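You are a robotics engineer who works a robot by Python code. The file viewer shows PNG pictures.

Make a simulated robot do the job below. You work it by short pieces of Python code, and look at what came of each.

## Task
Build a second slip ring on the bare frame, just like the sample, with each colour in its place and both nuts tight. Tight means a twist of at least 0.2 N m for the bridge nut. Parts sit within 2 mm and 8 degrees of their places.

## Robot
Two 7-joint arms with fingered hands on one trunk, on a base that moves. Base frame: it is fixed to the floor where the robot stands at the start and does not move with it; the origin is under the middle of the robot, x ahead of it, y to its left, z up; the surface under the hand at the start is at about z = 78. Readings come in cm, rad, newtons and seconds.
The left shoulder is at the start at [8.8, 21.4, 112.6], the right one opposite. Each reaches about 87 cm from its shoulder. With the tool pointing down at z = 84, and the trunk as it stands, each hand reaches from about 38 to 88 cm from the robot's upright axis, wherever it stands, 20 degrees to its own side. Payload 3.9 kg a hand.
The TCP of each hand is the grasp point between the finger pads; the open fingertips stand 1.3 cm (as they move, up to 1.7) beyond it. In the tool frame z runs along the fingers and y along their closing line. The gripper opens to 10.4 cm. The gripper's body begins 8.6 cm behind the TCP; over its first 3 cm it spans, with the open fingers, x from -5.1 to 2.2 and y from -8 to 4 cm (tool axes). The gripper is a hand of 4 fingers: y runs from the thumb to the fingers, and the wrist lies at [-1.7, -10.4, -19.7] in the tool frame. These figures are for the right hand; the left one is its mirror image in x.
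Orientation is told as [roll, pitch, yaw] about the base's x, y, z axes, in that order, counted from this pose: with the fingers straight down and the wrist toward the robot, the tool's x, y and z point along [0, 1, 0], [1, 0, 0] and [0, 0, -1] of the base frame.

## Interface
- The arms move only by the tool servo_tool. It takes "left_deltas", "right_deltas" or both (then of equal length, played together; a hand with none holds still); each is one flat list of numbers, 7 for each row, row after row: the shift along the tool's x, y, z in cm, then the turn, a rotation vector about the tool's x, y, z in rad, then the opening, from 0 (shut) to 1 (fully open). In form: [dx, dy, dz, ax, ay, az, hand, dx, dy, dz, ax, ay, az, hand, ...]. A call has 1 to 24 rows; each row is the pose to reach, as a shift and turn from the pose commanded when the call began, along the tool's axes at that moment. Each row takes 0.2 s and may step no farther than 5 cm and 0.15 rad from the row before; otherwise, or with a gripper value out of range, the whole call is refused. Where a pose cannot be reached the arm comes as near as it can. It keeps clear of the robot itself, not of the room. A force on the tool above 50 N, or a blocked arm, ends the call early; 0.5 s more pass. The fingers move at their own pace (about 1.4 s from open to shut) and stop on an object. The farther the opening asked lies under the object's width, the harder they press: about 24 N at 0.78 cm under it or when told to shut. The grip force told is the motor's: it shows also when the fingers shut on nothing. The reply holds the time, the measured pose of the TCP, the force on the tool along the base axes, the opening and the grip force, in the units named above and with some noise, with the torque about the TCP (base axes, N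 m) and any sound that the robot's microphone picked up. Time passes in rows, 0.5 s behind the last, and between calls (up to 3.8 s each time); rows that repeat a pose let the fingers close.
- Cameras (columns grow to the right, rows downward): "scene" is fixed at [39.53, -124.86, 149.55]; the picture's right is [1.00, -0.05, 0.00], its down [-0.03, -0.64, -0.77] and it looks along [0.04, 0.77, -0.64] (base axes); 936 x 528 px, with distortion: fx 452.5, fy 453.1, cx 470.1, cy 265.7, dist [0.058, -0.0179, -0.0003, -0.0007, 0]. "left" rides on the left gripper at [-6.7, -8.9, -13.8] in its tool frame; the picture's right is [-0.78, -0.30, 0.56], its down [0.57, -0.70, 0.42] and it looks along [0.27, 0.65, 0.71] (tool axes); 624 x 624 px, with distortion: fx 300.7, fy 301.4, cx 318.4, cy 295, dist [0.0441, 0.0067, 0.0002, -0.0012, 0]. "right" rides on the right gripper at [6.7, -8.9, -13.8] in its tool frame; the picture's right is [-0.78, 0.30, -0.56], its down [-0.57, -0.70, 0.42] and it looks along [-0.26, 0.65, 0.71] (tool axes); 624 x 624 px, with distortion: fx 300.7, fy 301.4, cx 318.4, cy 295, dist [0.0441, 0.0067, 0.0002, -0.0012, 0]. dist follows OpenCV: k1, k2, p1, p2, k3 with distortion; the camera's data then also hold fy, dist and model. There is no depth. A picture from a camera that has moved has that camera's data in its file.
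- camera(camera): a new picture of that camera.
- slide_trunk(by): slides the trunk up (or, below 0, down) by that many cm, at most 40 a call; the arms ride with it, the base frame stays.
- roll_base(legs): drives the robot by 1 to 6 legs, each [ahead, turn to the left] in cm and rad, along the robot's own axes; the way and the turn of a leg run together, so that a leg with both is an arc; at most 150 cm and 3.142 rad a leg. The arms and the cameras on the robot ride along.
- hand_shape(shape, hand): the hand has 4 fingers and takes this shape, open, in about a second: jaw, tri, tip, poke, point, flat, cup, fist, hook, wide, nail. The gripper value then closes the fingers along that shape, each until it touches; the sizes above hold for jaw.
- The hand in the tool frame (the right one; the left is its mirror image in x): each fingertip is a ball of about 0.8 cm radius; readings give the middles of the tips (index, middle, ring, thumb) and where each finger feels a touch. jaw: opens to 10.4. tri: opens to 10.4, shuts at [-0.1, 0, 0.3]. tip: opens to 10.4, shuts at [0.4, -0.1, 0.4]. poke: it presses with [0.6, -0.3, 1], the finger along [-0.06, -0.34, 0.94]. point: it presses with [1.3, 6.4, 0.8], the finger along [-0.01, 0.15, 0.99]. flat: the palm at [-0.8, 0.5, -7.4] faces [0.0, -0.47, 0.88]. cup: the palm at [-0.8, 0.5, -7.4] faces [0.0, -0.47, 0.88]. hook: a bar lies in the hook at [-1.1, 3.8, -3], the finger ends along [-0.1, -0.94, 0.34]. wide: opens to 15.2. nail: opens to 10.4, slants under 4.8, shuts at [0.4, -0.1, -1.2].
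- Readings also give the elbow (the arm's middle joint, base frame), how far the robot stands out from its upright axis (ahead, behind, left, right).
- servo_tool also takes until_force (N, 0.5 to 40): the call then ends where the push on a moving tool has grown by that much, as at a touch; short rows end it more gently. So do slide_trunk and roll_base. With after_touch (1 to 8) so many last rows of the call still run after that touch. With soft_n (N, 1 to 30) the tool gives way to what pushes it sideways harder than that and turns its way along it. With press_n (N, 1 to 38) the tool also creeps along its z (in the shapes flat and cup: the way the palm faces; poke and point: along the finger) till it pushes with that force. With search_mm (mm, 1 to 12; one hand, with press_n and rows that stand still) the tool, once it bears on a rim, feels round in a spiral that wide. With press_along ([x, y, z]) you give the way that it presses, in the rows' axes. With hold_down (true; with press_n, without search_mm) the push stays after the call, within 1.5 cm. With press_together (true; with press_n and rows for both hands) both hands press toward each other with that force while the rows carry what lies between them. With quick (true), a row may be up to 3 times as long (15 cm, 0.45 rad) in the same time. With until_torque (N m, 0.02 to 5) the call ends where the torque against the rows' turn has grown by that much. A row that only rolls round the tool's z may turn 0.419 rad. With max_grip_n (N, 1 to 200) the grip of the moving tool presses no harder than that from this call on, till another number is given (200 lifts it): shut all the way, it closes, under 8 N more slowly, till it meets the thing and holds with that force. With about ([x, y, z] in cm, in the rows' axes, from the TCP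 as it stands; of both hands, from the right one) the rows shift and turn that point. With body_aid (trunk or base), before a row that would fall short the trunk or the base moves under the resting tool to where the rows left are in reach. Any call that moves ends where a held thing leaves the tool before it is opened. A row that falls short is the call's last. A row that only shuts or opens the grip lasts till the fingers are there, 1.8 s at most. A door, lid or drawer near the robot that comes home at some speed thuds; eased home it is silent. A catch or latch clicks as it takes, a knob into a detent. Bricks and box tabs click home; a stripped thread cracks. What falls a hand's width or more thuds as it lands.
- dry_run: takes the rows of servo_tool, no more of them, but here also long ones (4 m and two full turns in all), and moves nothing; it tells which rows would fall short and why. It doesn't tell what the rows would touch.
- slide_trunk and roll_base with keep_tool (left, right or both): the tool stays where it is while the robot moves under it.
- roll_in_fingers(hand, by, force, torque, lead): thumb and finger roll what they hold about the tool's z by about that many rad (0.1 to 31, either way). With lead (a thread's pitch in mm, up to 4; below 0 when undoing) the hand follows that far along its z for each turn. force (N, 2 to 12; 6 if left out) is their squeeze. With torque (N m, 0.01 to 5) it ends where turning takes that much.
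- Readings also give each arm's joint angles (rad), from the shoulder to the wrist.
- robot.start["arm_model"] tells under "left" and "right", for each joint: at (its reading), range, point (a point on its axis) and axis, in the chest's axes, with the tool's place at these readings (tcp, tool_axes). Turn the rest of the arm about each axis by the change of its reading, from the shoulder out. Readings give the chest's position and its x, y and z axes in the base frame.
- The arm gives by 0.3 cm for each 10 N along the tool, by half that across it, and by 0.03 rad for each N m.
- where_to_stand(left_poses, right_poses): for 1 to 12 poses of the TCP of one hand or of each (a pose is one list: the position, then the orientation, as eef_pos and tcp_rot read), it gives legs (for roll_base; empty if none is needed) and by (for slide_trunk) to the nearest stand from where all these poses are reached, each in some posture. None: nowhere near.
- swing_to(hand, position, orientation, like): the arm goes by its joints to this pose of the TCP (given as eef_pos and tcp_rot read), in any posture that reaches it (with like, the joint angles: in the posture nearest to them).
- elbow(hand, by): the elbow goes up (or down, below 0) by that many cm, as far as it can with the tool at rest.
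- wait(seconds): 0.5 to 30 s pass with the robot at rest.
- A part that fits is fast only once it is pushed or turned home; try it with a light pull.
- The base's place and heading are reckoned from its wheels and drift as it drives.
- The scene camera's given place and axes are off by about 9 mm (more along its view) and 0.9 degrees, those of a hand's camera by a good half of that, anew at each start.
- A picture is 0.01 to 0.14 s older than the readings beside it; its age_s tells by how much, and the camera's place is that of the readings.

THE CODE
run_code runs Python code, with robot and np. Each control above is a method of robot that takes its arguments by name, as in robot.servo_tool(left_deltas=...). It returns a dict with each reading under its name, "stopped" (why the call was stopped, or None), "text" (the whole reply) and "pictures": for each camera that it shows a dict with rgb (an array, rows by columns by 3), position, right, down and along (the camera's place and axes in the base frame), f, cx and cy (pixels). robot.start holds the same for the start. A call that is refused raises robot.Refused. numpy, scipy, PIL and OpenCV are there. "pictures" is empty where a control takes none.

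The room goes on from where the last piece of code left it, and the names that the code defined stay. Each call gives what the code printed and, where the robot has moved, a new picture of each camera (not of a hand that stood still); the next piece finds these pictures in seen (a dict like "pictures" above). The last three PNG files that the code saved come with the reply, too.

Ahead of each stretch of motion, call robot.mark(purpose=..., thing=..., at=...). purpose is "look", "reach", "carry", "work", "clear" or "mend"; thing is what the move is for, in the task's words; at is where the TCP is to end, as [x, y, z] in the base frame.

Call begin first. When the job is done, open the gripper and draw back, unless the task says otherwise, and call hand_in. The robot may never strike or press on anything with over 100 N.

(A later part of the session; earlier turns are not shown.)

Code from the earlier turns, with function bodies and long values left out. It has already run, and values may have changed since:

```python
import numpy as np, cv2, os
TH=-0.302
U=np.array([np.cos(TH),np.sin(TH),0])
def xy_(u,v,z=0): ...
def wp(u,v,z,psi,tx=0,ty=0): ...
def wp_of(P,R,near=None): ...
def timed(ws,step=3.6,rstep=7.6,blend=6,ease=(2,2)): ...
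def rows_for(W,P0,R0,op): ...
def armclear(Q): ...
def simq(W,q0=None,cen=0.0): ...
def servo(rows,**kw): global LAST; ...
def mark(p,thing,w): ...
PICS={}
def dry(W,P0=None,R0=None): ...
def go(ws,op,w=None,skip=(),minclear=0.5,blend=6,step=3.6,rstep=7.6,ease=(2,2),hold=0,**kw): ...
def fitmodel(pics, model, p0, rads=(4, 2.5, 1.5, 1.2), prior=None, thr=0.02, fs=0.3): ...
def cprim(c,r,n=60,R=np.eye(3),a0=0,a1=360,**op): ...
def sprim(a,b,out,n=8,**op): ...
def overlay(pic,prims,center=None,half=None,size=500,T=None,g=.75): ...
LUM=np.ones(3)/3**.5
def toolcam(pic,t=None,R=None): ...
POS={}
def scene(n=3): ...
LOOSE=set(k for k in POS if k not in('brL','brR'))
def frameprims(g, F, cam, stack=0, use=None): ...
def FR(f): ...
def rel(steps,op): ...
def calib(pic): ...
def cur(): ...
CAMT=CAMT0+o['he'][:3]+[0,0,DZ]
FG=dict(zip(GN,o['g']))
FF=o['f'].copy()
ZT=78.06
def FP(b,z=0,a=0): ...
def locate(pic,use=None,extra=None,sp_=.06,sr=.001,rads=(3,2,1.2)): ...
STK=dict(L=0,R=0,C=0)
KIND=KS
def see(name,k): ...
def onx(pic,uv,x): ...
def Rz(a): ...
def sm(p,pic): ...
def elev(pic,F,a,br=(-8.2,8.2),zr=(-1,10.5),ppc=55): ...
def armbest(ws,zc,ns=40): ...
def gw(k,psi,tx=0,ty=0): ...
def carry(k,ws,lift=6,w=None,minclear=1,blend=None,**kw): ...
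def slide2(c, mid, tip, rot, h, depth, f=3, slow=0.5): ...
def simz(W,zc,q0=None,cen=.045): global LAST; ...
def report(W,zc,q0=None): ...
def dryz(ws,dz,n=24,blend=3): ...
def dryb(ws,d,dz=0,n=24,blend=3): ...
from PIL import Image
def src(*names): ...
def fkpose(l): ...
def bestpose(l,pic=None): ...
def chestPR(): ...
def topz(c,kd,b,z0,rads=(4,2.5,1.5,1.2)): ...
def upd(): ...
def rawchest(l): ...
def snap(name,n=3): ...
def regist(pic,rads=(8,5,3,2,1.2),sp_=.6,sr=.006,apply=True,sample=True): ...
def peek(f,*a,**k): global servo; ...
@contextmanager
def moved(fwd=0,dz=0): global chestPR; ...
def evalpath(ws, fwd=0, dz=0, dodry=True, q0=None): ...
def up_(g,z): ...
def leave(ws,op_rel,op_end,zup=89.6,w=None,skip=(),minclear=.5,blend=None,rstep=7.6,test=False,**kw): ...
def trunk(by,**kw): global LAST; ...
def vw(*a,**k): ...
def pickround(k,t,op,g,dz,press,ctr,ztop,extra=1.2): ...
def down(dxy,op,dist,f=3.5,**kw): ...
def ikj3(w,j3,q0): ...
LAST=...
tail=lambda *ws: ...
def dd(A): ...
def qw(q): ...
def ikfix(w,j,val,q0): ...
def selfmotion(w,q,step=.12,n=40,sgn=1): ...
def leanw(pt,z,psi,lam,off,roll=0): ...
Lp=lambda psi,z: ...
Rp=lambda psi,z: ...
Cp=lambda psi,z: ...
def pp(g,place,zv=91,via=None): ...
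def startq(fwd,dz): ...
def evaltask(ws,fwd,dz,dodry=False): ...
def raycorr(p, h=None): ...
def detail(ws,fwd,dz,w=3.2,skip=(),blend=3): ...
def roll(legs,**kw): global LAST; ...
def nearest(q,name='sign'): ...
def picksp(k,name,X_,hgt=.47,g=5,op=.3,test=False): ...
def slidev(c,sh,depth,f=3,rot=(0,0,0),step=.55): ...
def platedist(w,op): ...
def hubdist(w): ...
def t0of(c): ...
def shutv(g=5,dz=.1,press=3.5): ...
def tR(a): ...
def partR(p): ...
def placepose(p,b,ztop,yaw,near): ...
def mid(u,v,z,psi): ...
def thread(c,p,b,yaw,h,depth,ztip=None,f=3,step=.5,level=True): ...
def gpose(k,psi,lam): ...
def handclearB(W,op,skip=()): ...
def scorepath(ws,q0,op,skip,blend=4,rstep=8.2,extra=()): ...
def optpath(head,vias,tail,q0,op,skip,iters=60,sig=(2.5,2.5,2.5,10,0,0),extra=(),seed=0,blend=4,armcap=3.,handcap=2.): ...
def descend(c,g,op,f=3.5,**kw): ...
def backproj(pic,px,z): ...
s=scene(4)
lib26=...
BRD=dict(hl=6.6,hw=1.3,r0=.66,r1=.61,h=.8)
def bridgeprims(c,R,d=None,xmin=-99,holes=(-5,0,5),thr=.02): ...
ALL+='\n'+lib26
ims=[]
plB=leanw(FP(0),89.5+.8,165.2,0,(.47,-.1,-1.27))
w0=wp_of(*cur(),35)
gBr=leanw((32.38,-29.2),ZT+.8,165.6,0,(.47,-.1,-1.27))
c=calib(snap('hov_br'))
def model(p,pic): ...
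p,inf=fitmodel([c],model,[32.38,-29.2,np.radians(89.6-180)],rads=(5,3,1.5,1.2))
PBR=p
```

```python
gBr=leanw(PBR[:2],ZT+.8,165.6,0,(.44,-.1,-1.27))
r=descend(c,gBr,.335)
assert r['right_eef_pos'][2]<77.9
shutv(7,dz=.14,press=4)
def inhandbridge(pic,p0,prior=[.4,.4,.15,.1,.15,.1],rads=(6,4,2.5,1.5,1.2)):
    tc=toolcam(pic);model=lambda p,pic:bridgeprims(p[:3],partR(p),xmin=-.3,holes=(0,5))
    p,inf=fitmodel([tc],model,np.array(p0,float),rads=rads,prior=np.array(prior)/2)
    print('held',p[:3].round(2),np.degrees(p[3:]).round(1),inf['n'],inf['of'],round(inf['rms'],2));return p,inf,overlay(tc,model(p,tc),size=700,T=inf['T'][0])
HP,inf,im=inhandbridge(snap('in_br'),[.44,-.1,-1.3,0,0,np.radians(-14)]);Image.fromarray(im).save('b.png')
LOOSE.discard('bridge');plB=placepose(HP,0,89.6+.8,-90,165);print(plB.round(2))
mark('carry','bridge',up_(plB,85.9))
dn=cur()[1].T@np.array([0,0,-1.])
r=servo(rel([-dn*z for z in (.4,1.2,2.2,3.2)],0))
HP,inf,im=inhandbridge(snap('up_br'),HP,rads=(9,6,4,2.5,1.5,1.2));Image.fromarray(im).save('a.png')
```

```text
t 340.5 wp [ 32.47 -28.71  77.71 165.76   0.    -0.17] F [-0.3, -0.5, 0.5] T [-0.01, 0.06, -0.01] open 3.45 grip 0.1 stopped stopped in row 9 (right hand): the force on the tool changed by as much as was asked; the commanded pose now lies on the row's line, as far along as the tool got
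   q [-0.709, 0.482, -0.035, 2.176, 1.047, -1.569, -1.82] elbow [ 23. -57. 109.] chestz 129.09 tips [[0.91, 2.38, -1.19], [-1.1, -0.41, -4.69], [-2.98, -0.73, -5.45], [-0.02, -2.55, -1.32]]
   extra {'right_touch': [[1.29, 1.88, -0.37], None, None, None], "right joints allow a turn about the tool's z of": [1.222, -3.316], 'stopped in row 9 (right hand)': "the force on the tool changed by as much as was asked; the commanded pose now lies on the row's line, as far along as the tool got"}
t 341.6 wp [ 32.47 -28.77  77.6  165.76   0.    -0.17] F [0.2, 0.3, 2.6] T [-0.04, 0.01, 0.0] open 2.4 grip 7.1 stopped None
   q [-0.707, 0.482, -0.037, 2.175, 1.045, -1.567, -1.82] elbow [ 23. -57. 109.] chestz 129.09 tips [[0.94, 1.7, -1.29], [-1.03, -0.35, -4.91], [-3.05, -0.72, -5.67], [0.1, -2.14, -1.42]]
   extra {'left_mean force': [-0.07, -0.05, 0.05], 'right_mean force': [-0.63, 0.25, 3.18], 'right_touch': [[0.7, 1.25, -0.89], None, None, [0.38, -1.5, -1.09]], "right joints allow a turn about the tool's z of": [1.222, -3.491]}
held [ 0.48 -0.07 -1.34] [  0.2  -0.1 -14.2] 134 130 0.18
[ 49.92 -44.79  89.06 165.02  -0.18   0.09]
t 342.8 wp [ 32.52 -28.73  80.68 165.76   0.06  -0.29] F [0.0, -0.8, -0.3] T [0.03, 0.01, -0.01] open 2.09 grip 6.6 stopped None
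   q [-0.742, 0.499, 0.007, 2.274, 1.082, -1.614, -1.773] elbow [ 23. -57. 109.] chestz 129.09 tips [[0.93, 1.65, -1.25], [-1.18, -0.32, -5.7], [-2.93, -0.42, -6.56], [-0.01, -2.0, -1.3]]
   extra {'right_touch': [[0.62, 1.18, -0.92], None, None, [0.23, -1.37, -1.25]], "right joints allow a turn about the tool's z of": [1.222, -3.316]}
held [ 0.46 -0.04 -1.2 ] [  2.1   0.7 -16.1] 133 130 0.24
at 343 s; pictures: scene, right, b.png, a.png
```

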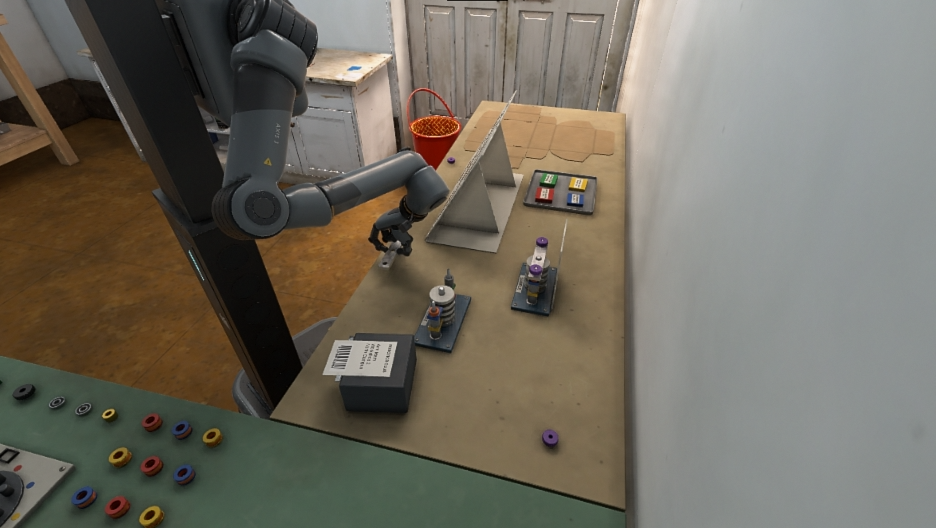

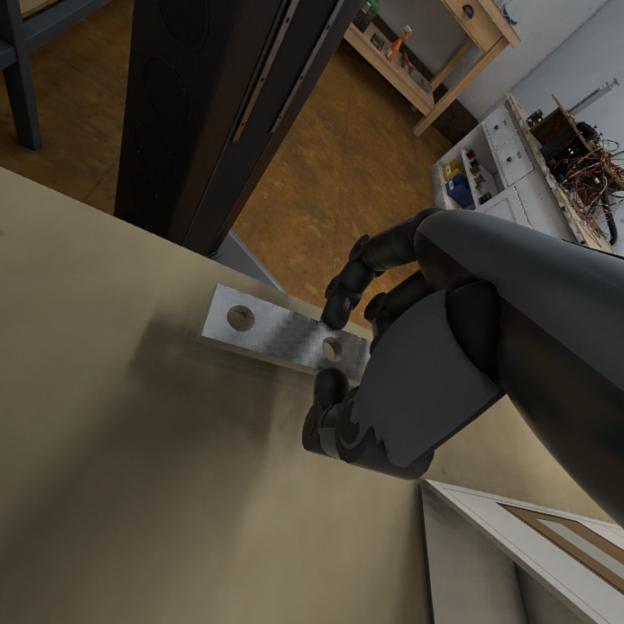

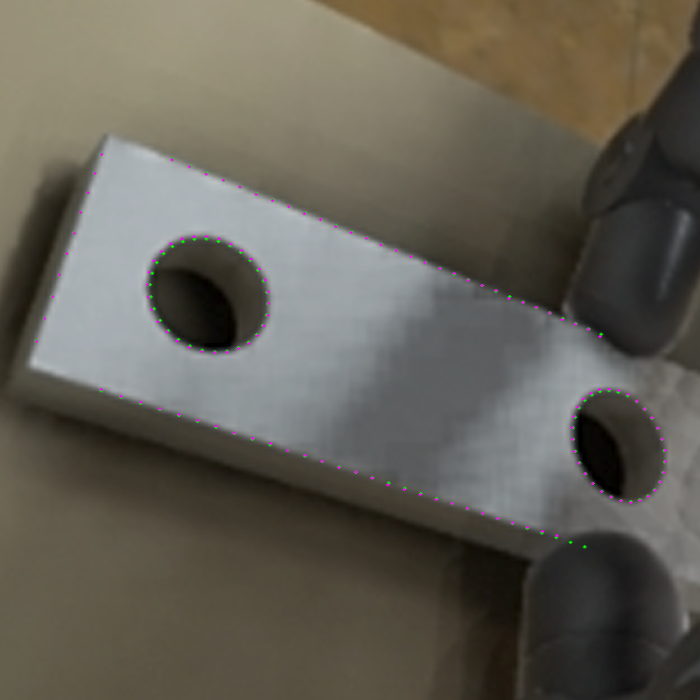

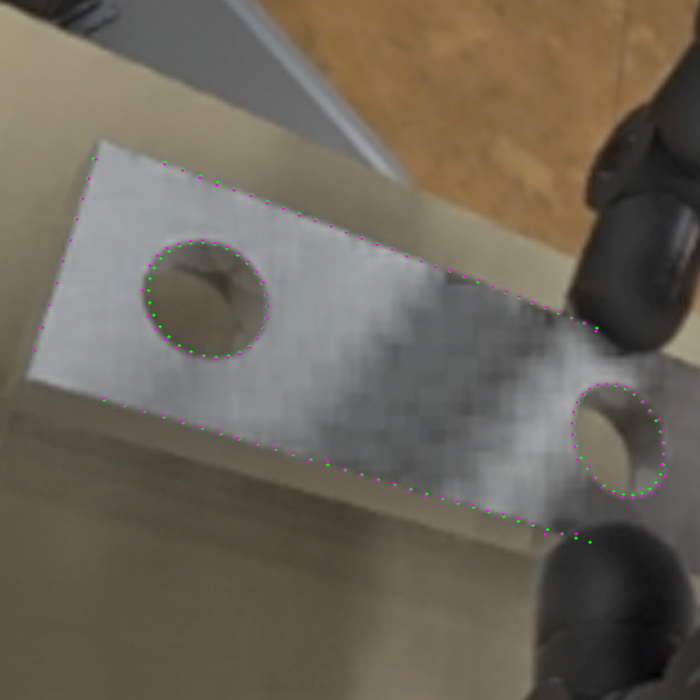

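```python
HPl=HP.copy();HPl[3:5]=0
plB=placepose(HPl,0,89.55+.8,-90,165)
r=go([wp(35,-31,88,165),wp(44,-40.5,90.8,164),up_(plB,plB[2]+1.2)+[-.8,.6,0,0,0,0],plB],0,blend=[4,4,1.5],skip=('table',),step=3.2,ease=(2,3))
c=locate(snap('aim_br'))
HP,inf,im=inhandbridge(PICS['aim_br'],HP,rads=(9,6,4,2.5,1.5,1.2))
Image.fromarray(np.hstack([c['ov'](size=700),im])).save('a.png')
Rw=c['R']@partR(HP);ctr=c['P']+c['R']@HP[:3];o_,Rf=FR(FF)
for x in (-5,0,5): print(x,((ctr+Rw@[x,0,-.8]-o_)@Rf).round(2))
print(LAST['right_touch'])
```

```text
rows 12 clear (np.float64(2.1), 'frame') every row is in reach arm (6.7, 'sign', True, array([-0.8 ,  0.76,  0.61,  1.93,  1.56, -1.87, -2.12]))
t 345.7 wp [ 49.95 -44.79  89.08 163.24  -0.11   0.4 ] F [0.8, 0.2, -0.6] T [0.03, 0.0, 0.03] open 2.13 grip 7.3 stopped None
   q [-0.859, 0.827, 0.586, 1.939, 1.621, -1.799, -2.115] elbow [ 30. -62. 118.] chestz 129.13 tips [[0.93, 1.65, -1.25], [-1.18, -0.32, -5.7], [-2.93, -0.42, -6.56], [-0.01, -2.0, -1.3]]
   extra {'right_touch': [[0.56, 1.19, -0.93], None, None, [0.16, -1.4, -1.14]], "right joints allow a turn about the tool's z of": [2.443, -1.571]}
   arm clear [np.float64(15.812824560180953), 'card']
locate aim_br [ 0.21  0.02 -0.06] [ 0.0001 -0.0005  0.0004] 47 0.23
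held [ 0.46 -0.08 -1.19] [  1.7   0.9 -15.5] 126 130 0.2
-5 [ 0.19  4.98 10.32]
0 [ 0.15 -0.02 10.46]
5 [ 0.11 -5.02 10.61]
[[0.56, 1.19, -0.93], None, None, [0.16, -1.4, -1.14]]
at 346 s; pictures: scene, right, a.png
```

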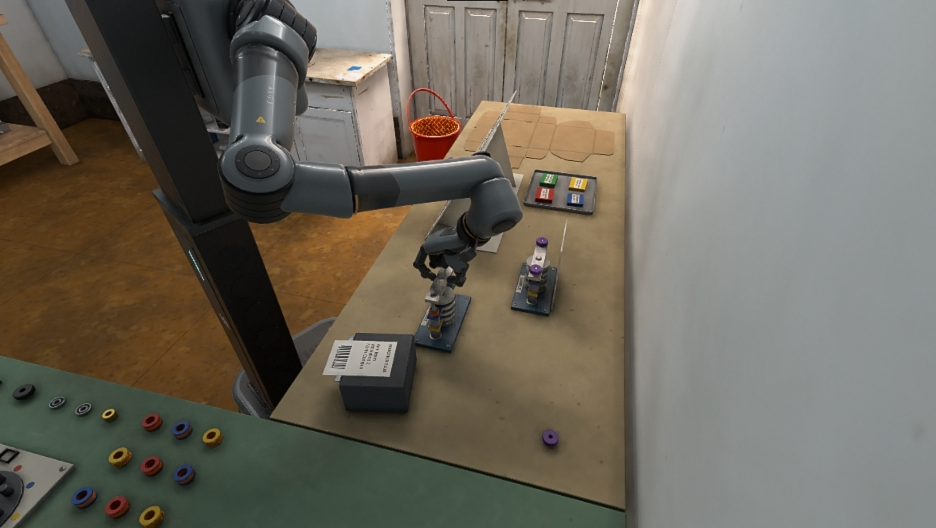

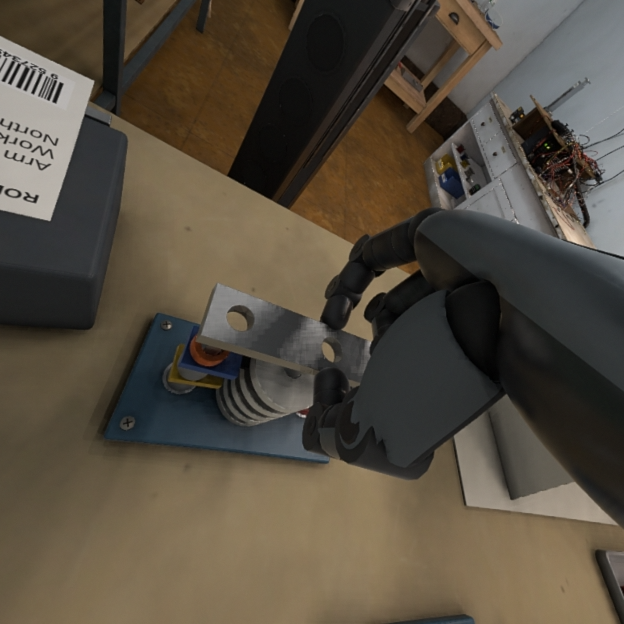

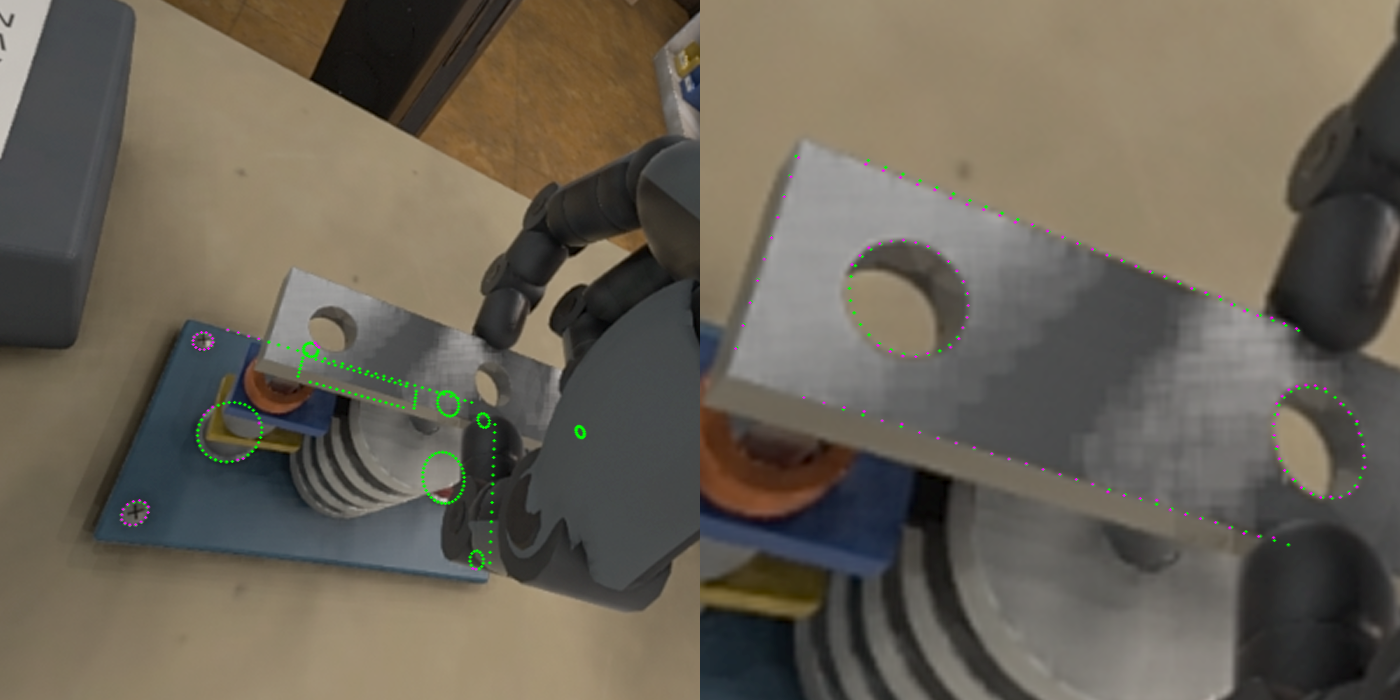

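```python
c2=dict(c);c2['P']=c['P']-.04*U
r=thread(c2,HP,0,-90,.8,3.15,step=.35)
c=locate(snap('on_br'))
HP2,inf,im=inhandbridge(PICS['on_br'],HP,rads=(9,6,4,2.5,1.5,1.2))
Rw=c['R']@partR(HP2);ctr=c['P']+c['R']@HP2[:3]
for x in (-5,0,5): print(x,((ctr+Rw@[x,0,-.8]-o_)@Rf).round(2))
Image.fromarray(vw(c,xy_(*FP(-2,7)),14,800)).save('a.png')
```

```text
gap 0.87 change [-0.12  0.04  0.01  0.5  -1.66 -1.23]
every row is in reach
t 347.8 wp [ 49.92 -44.78  85.89 163.58  -1.66  -1.26] F [-0.2, 0.1, -0.1] T [0.01, 0.0, 0.0] open 2.13 grip 6.8 stopped None
   q [-0.808, 0.812, 0.511, 1.852, 1.593, -1.768, -2.187] elbow [ 31. -61. 116.] chestz 129.14 tips [[0.93, 1.65, -1.25], [-1.18, -0.32, -5.7], [-2.93, -0.42, -6.56], [0.13, -2.1, -1.36]]
   extra {'right_touch': [[0.48, 1.13, -0.9], None, None, [0.19, -1.4, -1.28]], "right joints allow a turn about the tool's z of": [2.443, -1.745]}
locate on_br [0.04 0.06 0.  ] [ 0.     -0.      0.0001] 30 0.27
held [ 0.47 -0.01 -1.14] [  1.3   1.2 -14.2] 120 130 0.25
-5 [-0.08  5.03  7.3 ]
0 [-0.2   0.03  7.29]
5 [-0.33 -4.96  7.29]
at 348 s; pictures: scene, right, a.png
```

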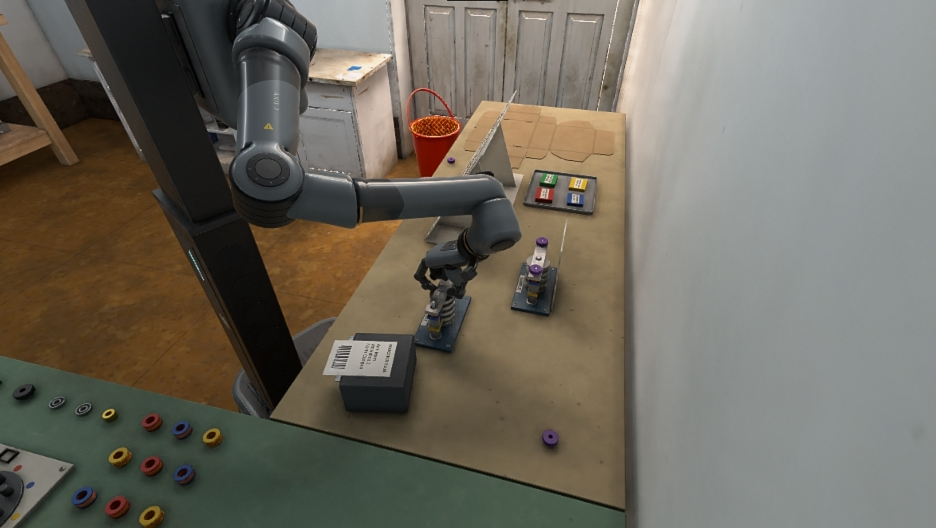

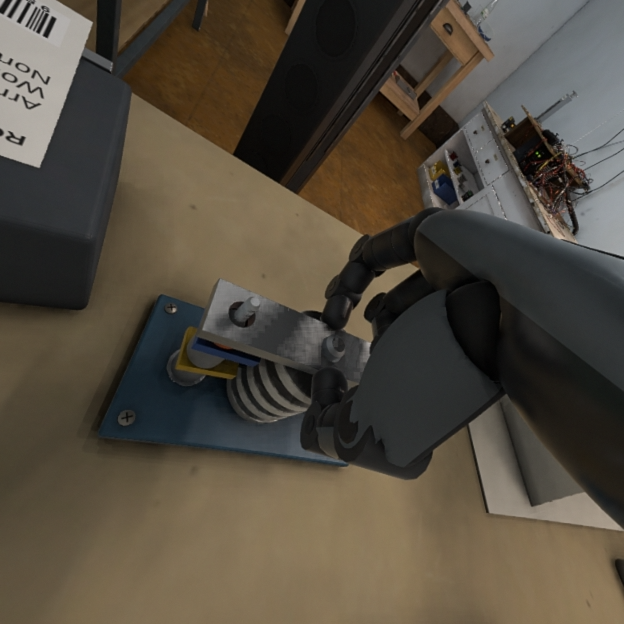

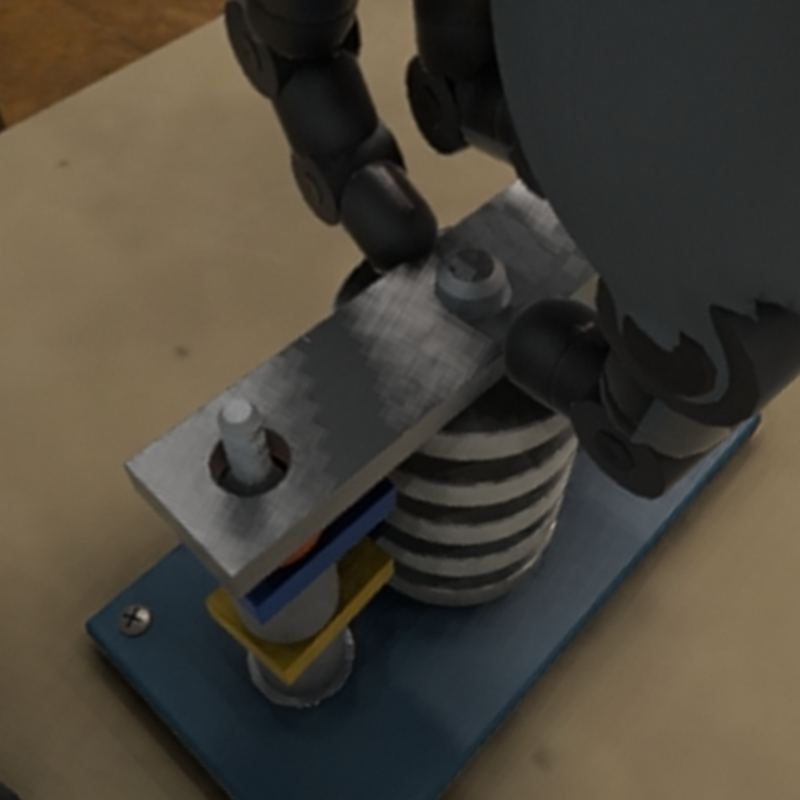

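```python
s2=scene(6)
def framefit(pic,F0=None,use=('edge','label','screw')):
    F0=FF if F0 is None else F0
    model=lambda p,q:frameprims(FG,FR([p[0],p[1],F0[2],p[2]]),pic['position'],use=use)
    p,inf=fitmodel([pic],model,[F0[0],F0[1],F0[3]],rads=(3,2,1.2,1.2));return p,inf,overlay(pic,model(p,pic),size=600,T=inf['T'][0])
pa,ia,ima=framefit(s);pb,ib,imb=framefit(s2);print(FF,pa.round(3),ia['n'],pb.round(3),ib['n'])
Image.fromarray(np.hstack([vw(s,xy_(*FP(0,2)),20,600),vw(s2,xy_(*FP(0,2)),20,600)])).save('a.png')
c=calib(PICS['on_br']);p,inf,im=framefit(c,use=('edge','screw','flange'));print(p.round(3),inf['n']);Image.fromarray(im).save('b.png')
```

```text
[ 49.86825015 -45.27536476  79.01827435  -0.0137697 ] [ 49.823 -45.284  -0.012] 46 [ 49.918 -45.221  -0.025] 26
[ 49.623 -45.334  -0.013] 36
at 348 s; pictures: a.png, b.png
```

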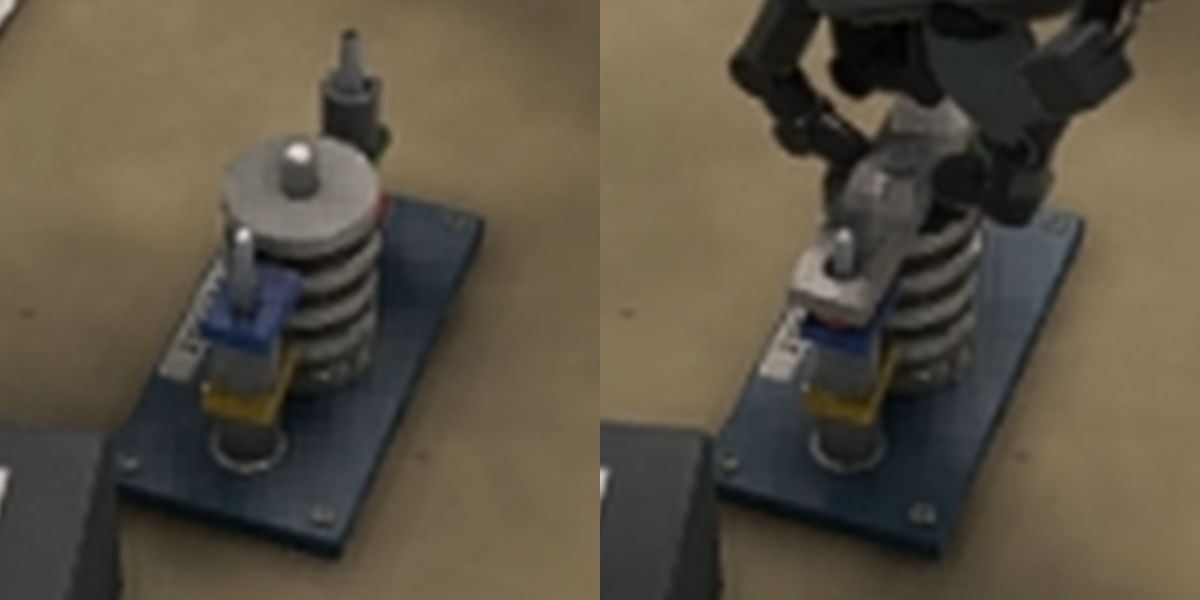

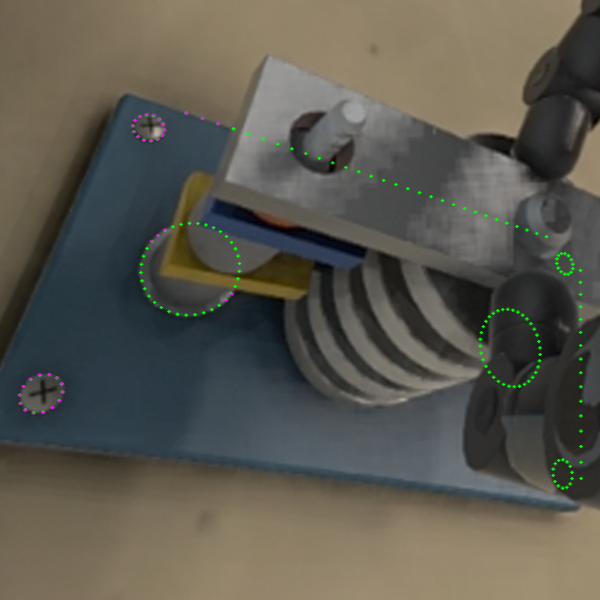

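```python
w0=wp_of(*cur(),165)
def gnut(pt,psi,lam=0): return leanw(pt,ZT+1.0,psi,lam,(.44,-.12,-1.28))
for psi in [0,10,20]:
    g=gnut(POS['nut1'],psi);ws=[wp(60,-54,91,95),up_(g,86.5)+[-1,.8,0,6,0,0],up_(g,g[2]+2.4)]
    path=[w0,up_(w0,90.2)]+ws;W=timed(path,rstep=8.4,blend=[1,5,4]);Q,ok=simq(np.vstack([W,g]),None,.045);cl,nm,sc,el=armclear(Q)
    print(psi,len(W)+1,ok.all(),Q[-1].round(2),cl.min().round(1),dd(np.vstack([w0,W,g,up_(g,g[2]-.4)])))
```

```text
0 25 True [-0.37  0.78  0.82  0.73  1.1  -0.64 -0.41] 12.7 every row is in reach
10 23 True [-0.24  0.95  0.85  0.38  1.38 -0.73 -0.93] 13.4 every row is in reach
20 22 False [ 0.13  1.26  0.84  0.06  1.61 -0.92 -1.64] 6.8 right hand would fall short: row 22, 23 (row 22: the arm is stretched; short by 2.4 cm and 0.0 rad; the last pose is in reach with the trunk moved by -5.0 cm; with body_a
at 348 s; pictures: scene
```

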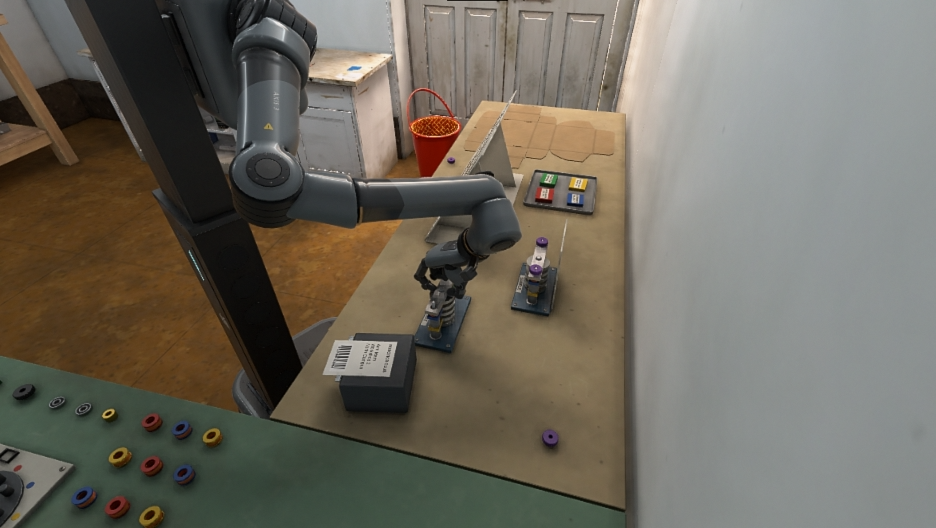

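```python
gN=gnut(POS['nut1'],0);hN=gnut(POS['nut1'],6);hN[2]+=2.5
ws=[wp(60,-54,91,95),up_(hN,86.5)+[-1,.8,0,6,0,0],hN]
mark('reach','purple nut',gN)
r=leave(ws,.335,.335,zup=89.2,skip=('nut1',),blend=[5,4],rstep=8.4)
X_,t=see('hov_nut1','nut1')
s=scene(4);Image.fromarray(np.hstack([vw(s,xy_(*FP(0,4)),18,600),vw(s,xy_(67.7,-30.4,83),18,600)])).save('b.png')
c=calib(PICS['hov_nut1']);Image.fromarray(vw(c,xy_(*X_)-[0,0,.6],5,700)).save('c.png')
```

```text
rows 24 clear (np.float64(2.4), 'frame')
every row is in reach arm (13.6, 'card', True, array([-0.43,  0.8 ,  0.85,  0.81,  1.19, -0.72, -0.51]))
t 353.9 wp [ 75.44 -67.33  80.27   6.25   0.06  -0.06] F [0.4, -0.2, -0.7] T [0.01, -0.01, -0.03] open 3.43 grip 0.0 stopped None
   q [-0.456, 0.796, 0.833, 0.838, 1.204, -0.717, -0.494] elbow [ 35. -55. 112.] chestz 129.05 tips [[0.88, 2.45, -1.05], [-1.13, -0.38, -4.62], [-3.07, -0.76, -5.39], [0.0, -2.62, -1.26]]
   extra {"right joints allow a turn about the tool's z of": [1.745, -0.175]}
   arm clear [np.float64(14.783875384907482), 'printer']
nut1 at [ 74.79 -66.95  79.46] was [ 74.95 -66.9   79.46] [1.3 0.3] 35 0.12 tool [ 0.48 -0.36  0.91]
at 354 s; pictures: scene, right, a.png, b.png, c.png
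```

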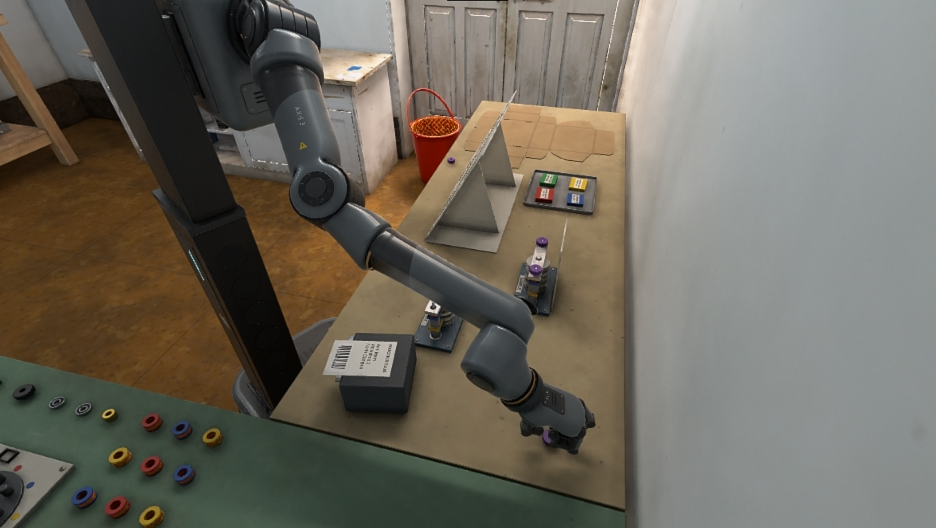

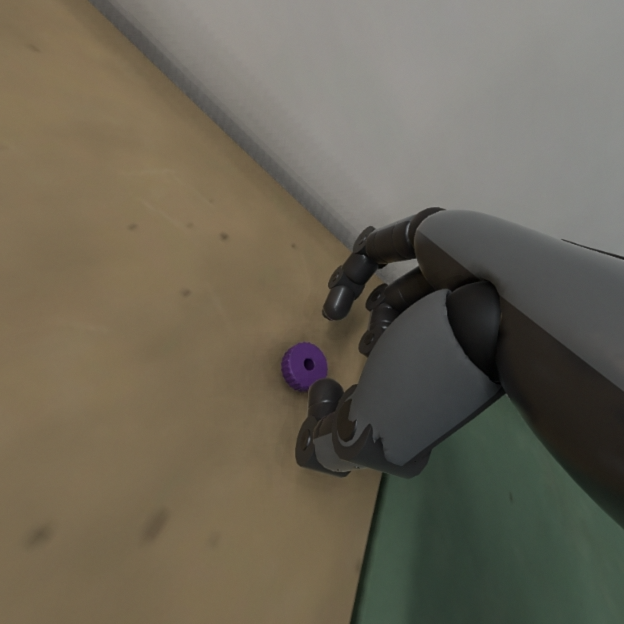

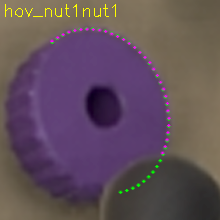

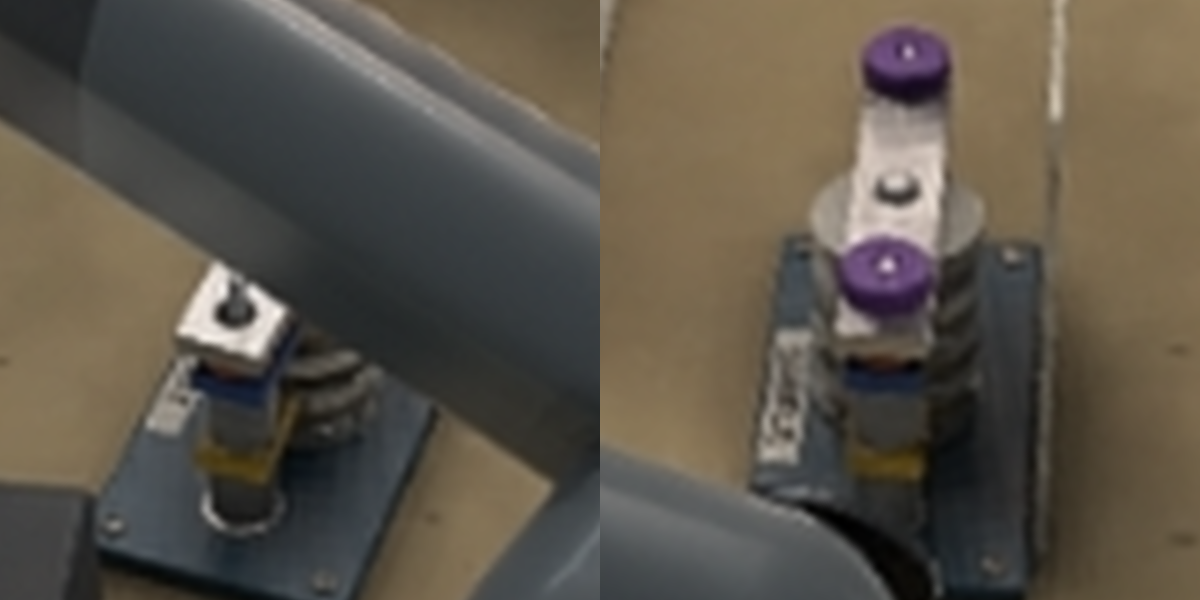

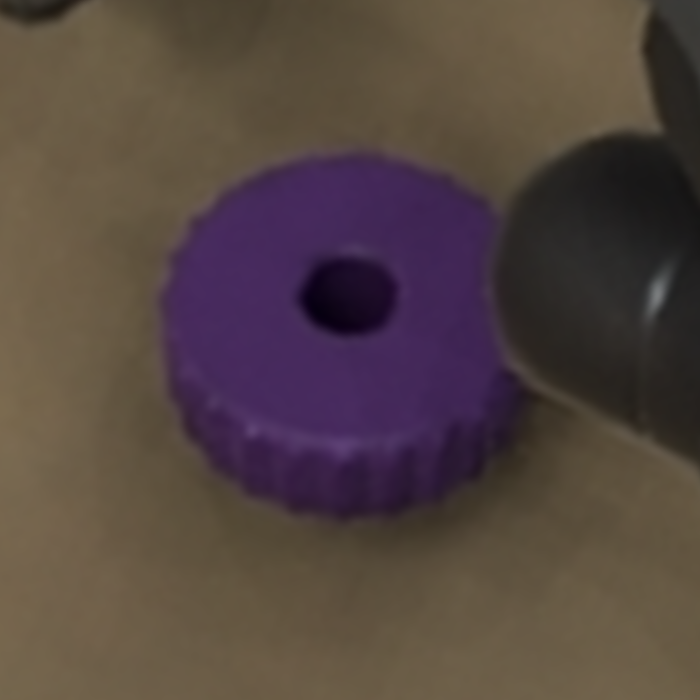

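```python
lib27='''
ND=dict(r=1.3,ri=.32,hk=.9,h=1.4)
def nutprims(c,R,cam,d=None,low=True):
    d=ND if d is None else d;kk=KIND['nut'];v=(cam-c)@R;a=np.degrees(np.arctan2(v[1],v[0]))
    m=[cprim(c,d['ri'],30,R,score=LUM,outside=kk['col'],thr=.006),cprim(c,d['r'],40,R,a0=a+85,a1=a+275,score=kk['so'],inside=kk['col'],thr=.01)]
    if low: m.append(cprim(c-R[:,2]*d['hk'],d['r'],30,R,a0=a-70,a1=a+70,score=kk['so'],inside=kk['col'],thr=.01,w=.6))
    return m
def inhandnut(pic,p0,prior=[.4,.4,.06,.08,.08],rads=(5,3,2,1.2)):
    tc=toolcam(pic);model=lambda p,pic:nutprims(p[:3],tR(p[3:5]),CAMT)
    p,inf=fitmodel([tc],model,np.array(p0,float),rads=rads,prior=np.array(prior)/2)
    print('held',p[:3].round(2),np.degrees(p[3:]).round(1),inf['n'],inf['of'],round(inf['rms'],2));return p,inf,overlay(tc,model(p,tc),size=600,T=inf['T'][0])
'''
exec(lib27);ALL+='\n'+lib27
def model(p,pic): return nutprims(xy_(p[0],p[1],79.46),np.eye(3),c['position'],dict(r=p[2],ri=p[3],hk=p[4]))
p,inf=fitmodel([c],model,[X_[0],X_[1],1.3,.32,.9],rads=(3,2,1.2,1.2));print(p.round(2),inf['n'],inf['of'],round(inf['rms'],2))
Image.fromarray(overlay(c,model(p,c),size=500,T=inf['T'][0])).save('b.png');ND.update(r=p[2],ri=p[3],hk=p[4])
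gN=gnut(p[:2],0);gN[2]=77.82
w0=wp_of(c['P'],c['R'],0);W=[up_(w0+(gN-w0)*min(1,(i+1)/2),z) for i,z in enumerate([79.7,79.1,78.6,78.2,77.95,77.82])]
print(dry(W,c['P'],c['R']));assert dry(W,c['P'],c['R']).startswith('every')
r=servo(rows_for(W,c['P'],c['R'],.335),until_force=3)
r=servo(rel([[0,0,0]]*3,0),max_grip_n=7)
c=calib(snap('in_nut1'));top=(xy_(p[0],p[1],79.46)-c['P'])@c['R'];print(top.round(2))
HP,inf,im=inhandnut(PICS['in_nut1'],np.r_[top,0,0]);Image.fromarray(im).save('a.png');print(raycorr(HP))
_=inhandnut(PICS['in_nut1'],np.r_[top,0,0],prior=[.4,.4,.4,.03,.03])
```

```text
[ 74.83 -66.97   1.27   0.33   0.88] 93 100 0.12
every row is in reach
t 355.5 wp [ 75.1  -67.37  77.65  -0.17   0.11   0.  ] F [-0.4, -0.5, 0.5] T [0.0, 0.0, -0.02] open 3.44 grip 0.1 stopped None
   q [-0.405, 0.773, 0.792, 0.782, 1.108, -0.634, -0.363] elbow [ 36. -54. 111.] chestz 129.05 tips [[0.88, 2.45, -1.05], [-1.13, -0.38, -4.62], [-3.07, -0.76, -5.39], [0.0, -2.62, -1.26]]
   extra {"right joints allow a turn about the tool's z of": [0.0, 0.0]}
t 357.0 wp [ 75.08 -67.4   77.66  -0.17   0.11  -0.06] F [0.8, 0.6, -0.3] T [-0.05, -0.01, 0.02] open 1.9 grip 7.0 stopped None
   q [-0.405, 0.773, 0.792, 0.784, 1.107, -0.634, -0.361] elbow [ 36. -54. 111.] chestz 129.05 tips [[0.91, 1.46, -1.12], [-1.09, -0.44, -5.17], [-3.09, -0.76, -5.96], [0.06, -1.94, -1.27]]
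   extra {'left_mean force': [-0.14, 0.22, 0.12], 'right_mean force': [-0.04, 0.14, 0.0], 'right_touch': [[0.73, 0.91, -1.21], None, None, [0.18, -1.24, -1.3]], "right joints allow a turn about the tool's z of": [0.0, 0.0]}
[ 0.42 -0.12 -1.69]
held [ 0.42 -0.03 -1.73] [1.1 0.4] 96 100 0.15
(np.float64(-0.17575090950883512), array([-0.41325041,  0.53157311,  0.73936062]), array([ 0.455, -0.165, -1.255]))
held [ 0.45 -0.07 -1.78] [1.1 0.6] 96 100 0.14
at 357 s; pictures: scene, right, b.png, a.png
```

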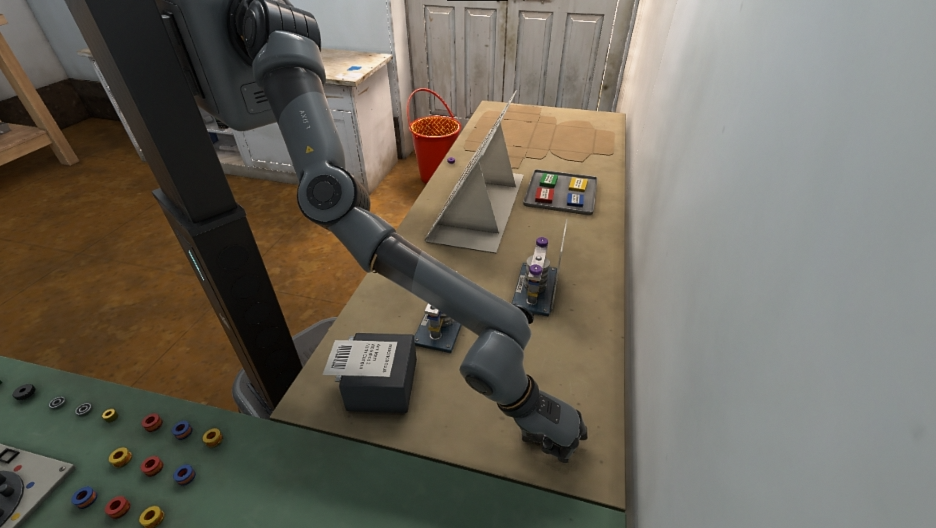

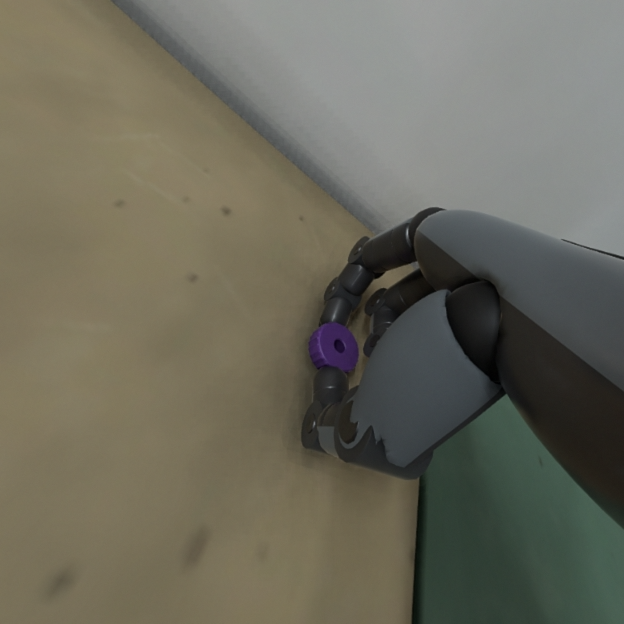

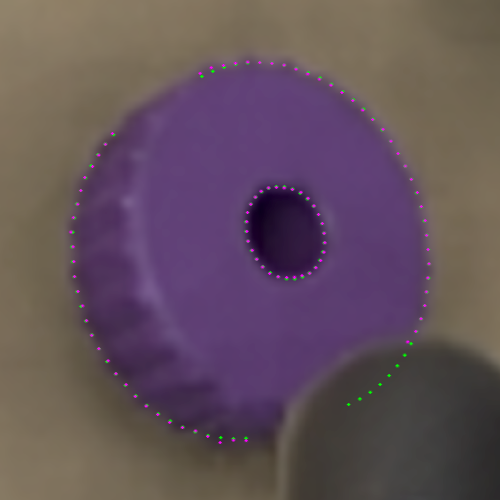

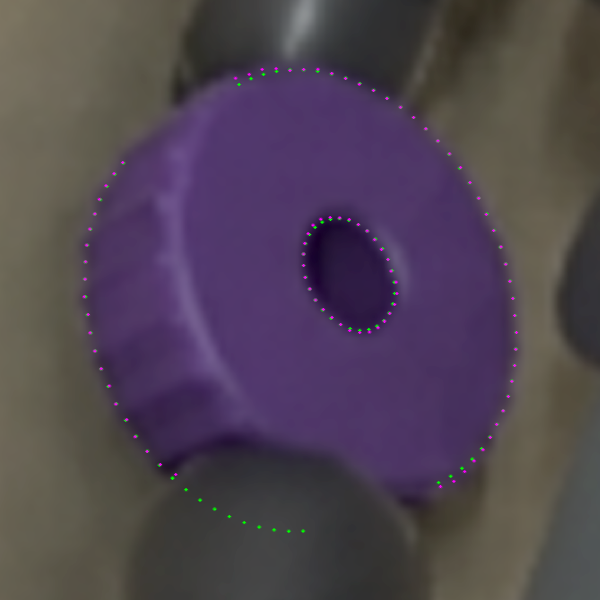

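```python
import time
for n in ['wp','wp_of','up_','at','gnut','mark','servo','rel','go','carry','leave','rows_for','inhandnut','bottom_of','raycorr','locate','brief']:
    try:
        print('-----',n); src(n)
    except Exception as e: print(n,'ERR',e)
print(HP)
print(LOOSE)
```

```text
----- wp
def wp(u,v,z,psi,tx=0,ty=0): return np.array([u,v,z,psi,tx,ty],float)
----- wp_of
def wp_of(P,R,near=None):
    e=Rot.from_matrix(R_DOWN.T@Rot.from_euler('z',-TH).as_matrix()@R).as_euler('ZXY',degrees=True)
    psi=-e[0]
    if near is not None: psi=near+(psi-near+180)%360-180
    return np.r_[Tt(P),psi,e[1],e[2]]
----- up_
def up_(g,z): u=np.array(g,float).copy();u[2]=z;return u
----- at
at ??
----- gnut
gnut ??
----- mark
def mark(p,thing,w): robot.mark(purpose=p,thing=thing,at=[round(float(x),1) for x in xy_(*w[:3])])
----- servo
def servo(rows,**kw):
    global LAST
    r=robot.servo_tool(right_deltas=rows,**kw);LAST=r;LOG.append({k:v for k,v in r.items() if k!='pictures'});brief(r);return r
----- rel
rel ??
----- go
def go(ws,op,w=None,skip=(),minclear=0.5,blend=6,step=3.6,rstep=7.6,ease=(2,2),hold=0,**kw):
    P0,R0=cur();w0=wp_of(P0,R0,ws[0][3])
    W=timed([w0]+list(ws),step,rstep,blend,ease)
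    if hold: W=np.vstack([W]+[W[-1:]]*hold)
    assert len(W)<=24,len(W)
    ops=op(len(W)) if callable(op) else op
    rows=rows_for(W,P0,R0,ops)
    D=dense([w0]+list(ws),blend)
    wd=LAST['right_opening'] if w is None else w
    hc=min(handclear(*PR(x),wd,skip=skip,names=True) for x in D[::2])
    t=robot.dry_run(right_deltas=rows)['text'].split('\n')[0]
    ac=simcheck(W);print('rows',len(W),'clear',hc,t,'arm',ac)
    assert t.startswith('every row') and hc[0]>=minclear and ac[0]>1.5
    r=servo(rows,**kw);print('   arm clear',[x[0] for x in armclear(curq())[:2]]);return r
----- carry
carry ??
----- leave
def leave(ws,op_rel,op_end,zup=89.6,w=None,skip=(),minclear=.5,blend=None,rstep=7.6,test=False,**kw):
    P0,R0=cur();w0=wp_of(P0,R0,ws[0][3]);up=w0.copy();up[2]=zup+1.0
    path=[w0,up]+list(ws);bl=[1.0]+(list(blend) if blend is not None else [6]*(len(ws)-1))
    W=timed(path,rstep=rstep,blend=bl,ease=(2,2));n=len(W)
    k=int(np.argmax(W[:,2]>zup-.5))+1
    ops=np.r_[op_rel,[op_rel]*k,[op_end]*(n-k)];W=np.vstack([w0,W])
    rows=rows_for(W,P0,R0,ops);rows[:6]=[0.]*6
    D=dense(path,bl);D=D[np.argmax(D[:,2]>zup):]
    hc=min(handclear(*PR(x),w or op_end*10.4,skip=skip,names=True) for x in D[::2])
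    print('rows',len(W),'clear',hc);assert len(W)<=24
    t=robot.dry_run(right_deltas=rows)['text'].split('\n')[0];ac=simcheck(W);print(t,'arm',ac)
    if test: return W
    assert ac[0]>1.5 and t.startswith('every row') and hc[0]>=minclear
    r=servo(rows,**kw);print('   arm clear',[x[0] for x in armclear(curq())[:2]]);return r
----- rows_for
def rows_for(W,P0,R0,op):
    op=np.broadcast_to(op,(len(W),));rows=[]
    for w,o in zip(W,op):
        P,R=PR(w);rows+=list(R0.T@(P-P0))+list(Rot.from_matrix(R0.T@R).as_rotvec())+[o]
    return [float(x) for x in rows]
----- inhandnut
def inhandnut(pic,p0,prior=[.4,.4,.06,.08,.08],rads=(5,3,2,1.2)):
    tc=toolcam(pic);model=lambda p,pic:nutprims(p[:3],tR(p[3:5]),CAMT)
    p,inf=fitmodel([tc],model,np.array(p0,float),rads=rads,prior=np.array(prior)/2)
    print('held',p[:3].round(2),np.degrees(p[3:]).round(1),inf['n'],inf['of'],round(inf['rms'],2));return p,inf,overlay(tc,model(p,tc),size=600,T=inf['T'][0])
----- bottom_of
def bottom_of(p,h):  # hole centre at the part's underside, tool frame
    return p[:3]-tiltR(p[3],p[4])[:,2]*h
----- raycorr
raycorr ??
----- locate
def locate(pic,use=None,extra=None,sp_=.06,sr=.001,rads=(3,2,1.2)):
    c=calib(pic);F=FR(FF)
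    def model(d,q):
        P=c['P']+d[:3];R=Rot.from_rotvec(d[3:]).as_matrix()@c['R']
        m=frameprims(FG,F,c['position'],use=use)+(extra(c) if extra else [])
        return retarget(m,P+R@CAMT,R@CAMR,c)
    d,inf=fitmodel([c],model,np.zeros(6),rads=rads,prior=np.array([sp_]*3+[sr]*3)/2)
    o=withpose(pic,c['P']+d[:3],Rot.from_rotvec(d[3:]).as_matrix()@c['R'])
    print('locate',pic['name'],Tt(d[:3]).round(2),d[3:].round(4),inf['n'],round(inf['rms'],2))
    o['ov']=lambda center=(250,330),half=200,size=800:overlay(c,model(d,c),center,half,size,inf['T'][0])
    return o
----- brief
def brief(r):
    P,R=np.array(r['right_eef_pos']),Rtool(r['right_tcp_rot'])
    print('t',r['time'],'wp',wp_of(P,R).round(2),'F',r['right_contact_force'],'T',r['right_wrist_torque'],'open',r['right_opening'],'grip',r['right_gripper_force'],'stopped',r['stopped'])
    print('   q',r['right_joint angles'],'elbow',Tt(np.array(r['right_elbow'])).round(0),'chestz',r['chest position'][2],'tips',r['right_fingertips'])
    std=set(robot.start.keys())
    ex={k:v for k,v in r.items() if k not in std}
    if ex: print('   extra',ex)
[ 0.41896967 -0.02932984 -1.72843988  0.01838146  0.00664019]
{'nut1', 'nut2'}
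at 357 s; pictures: none, as the robot has not moved
```

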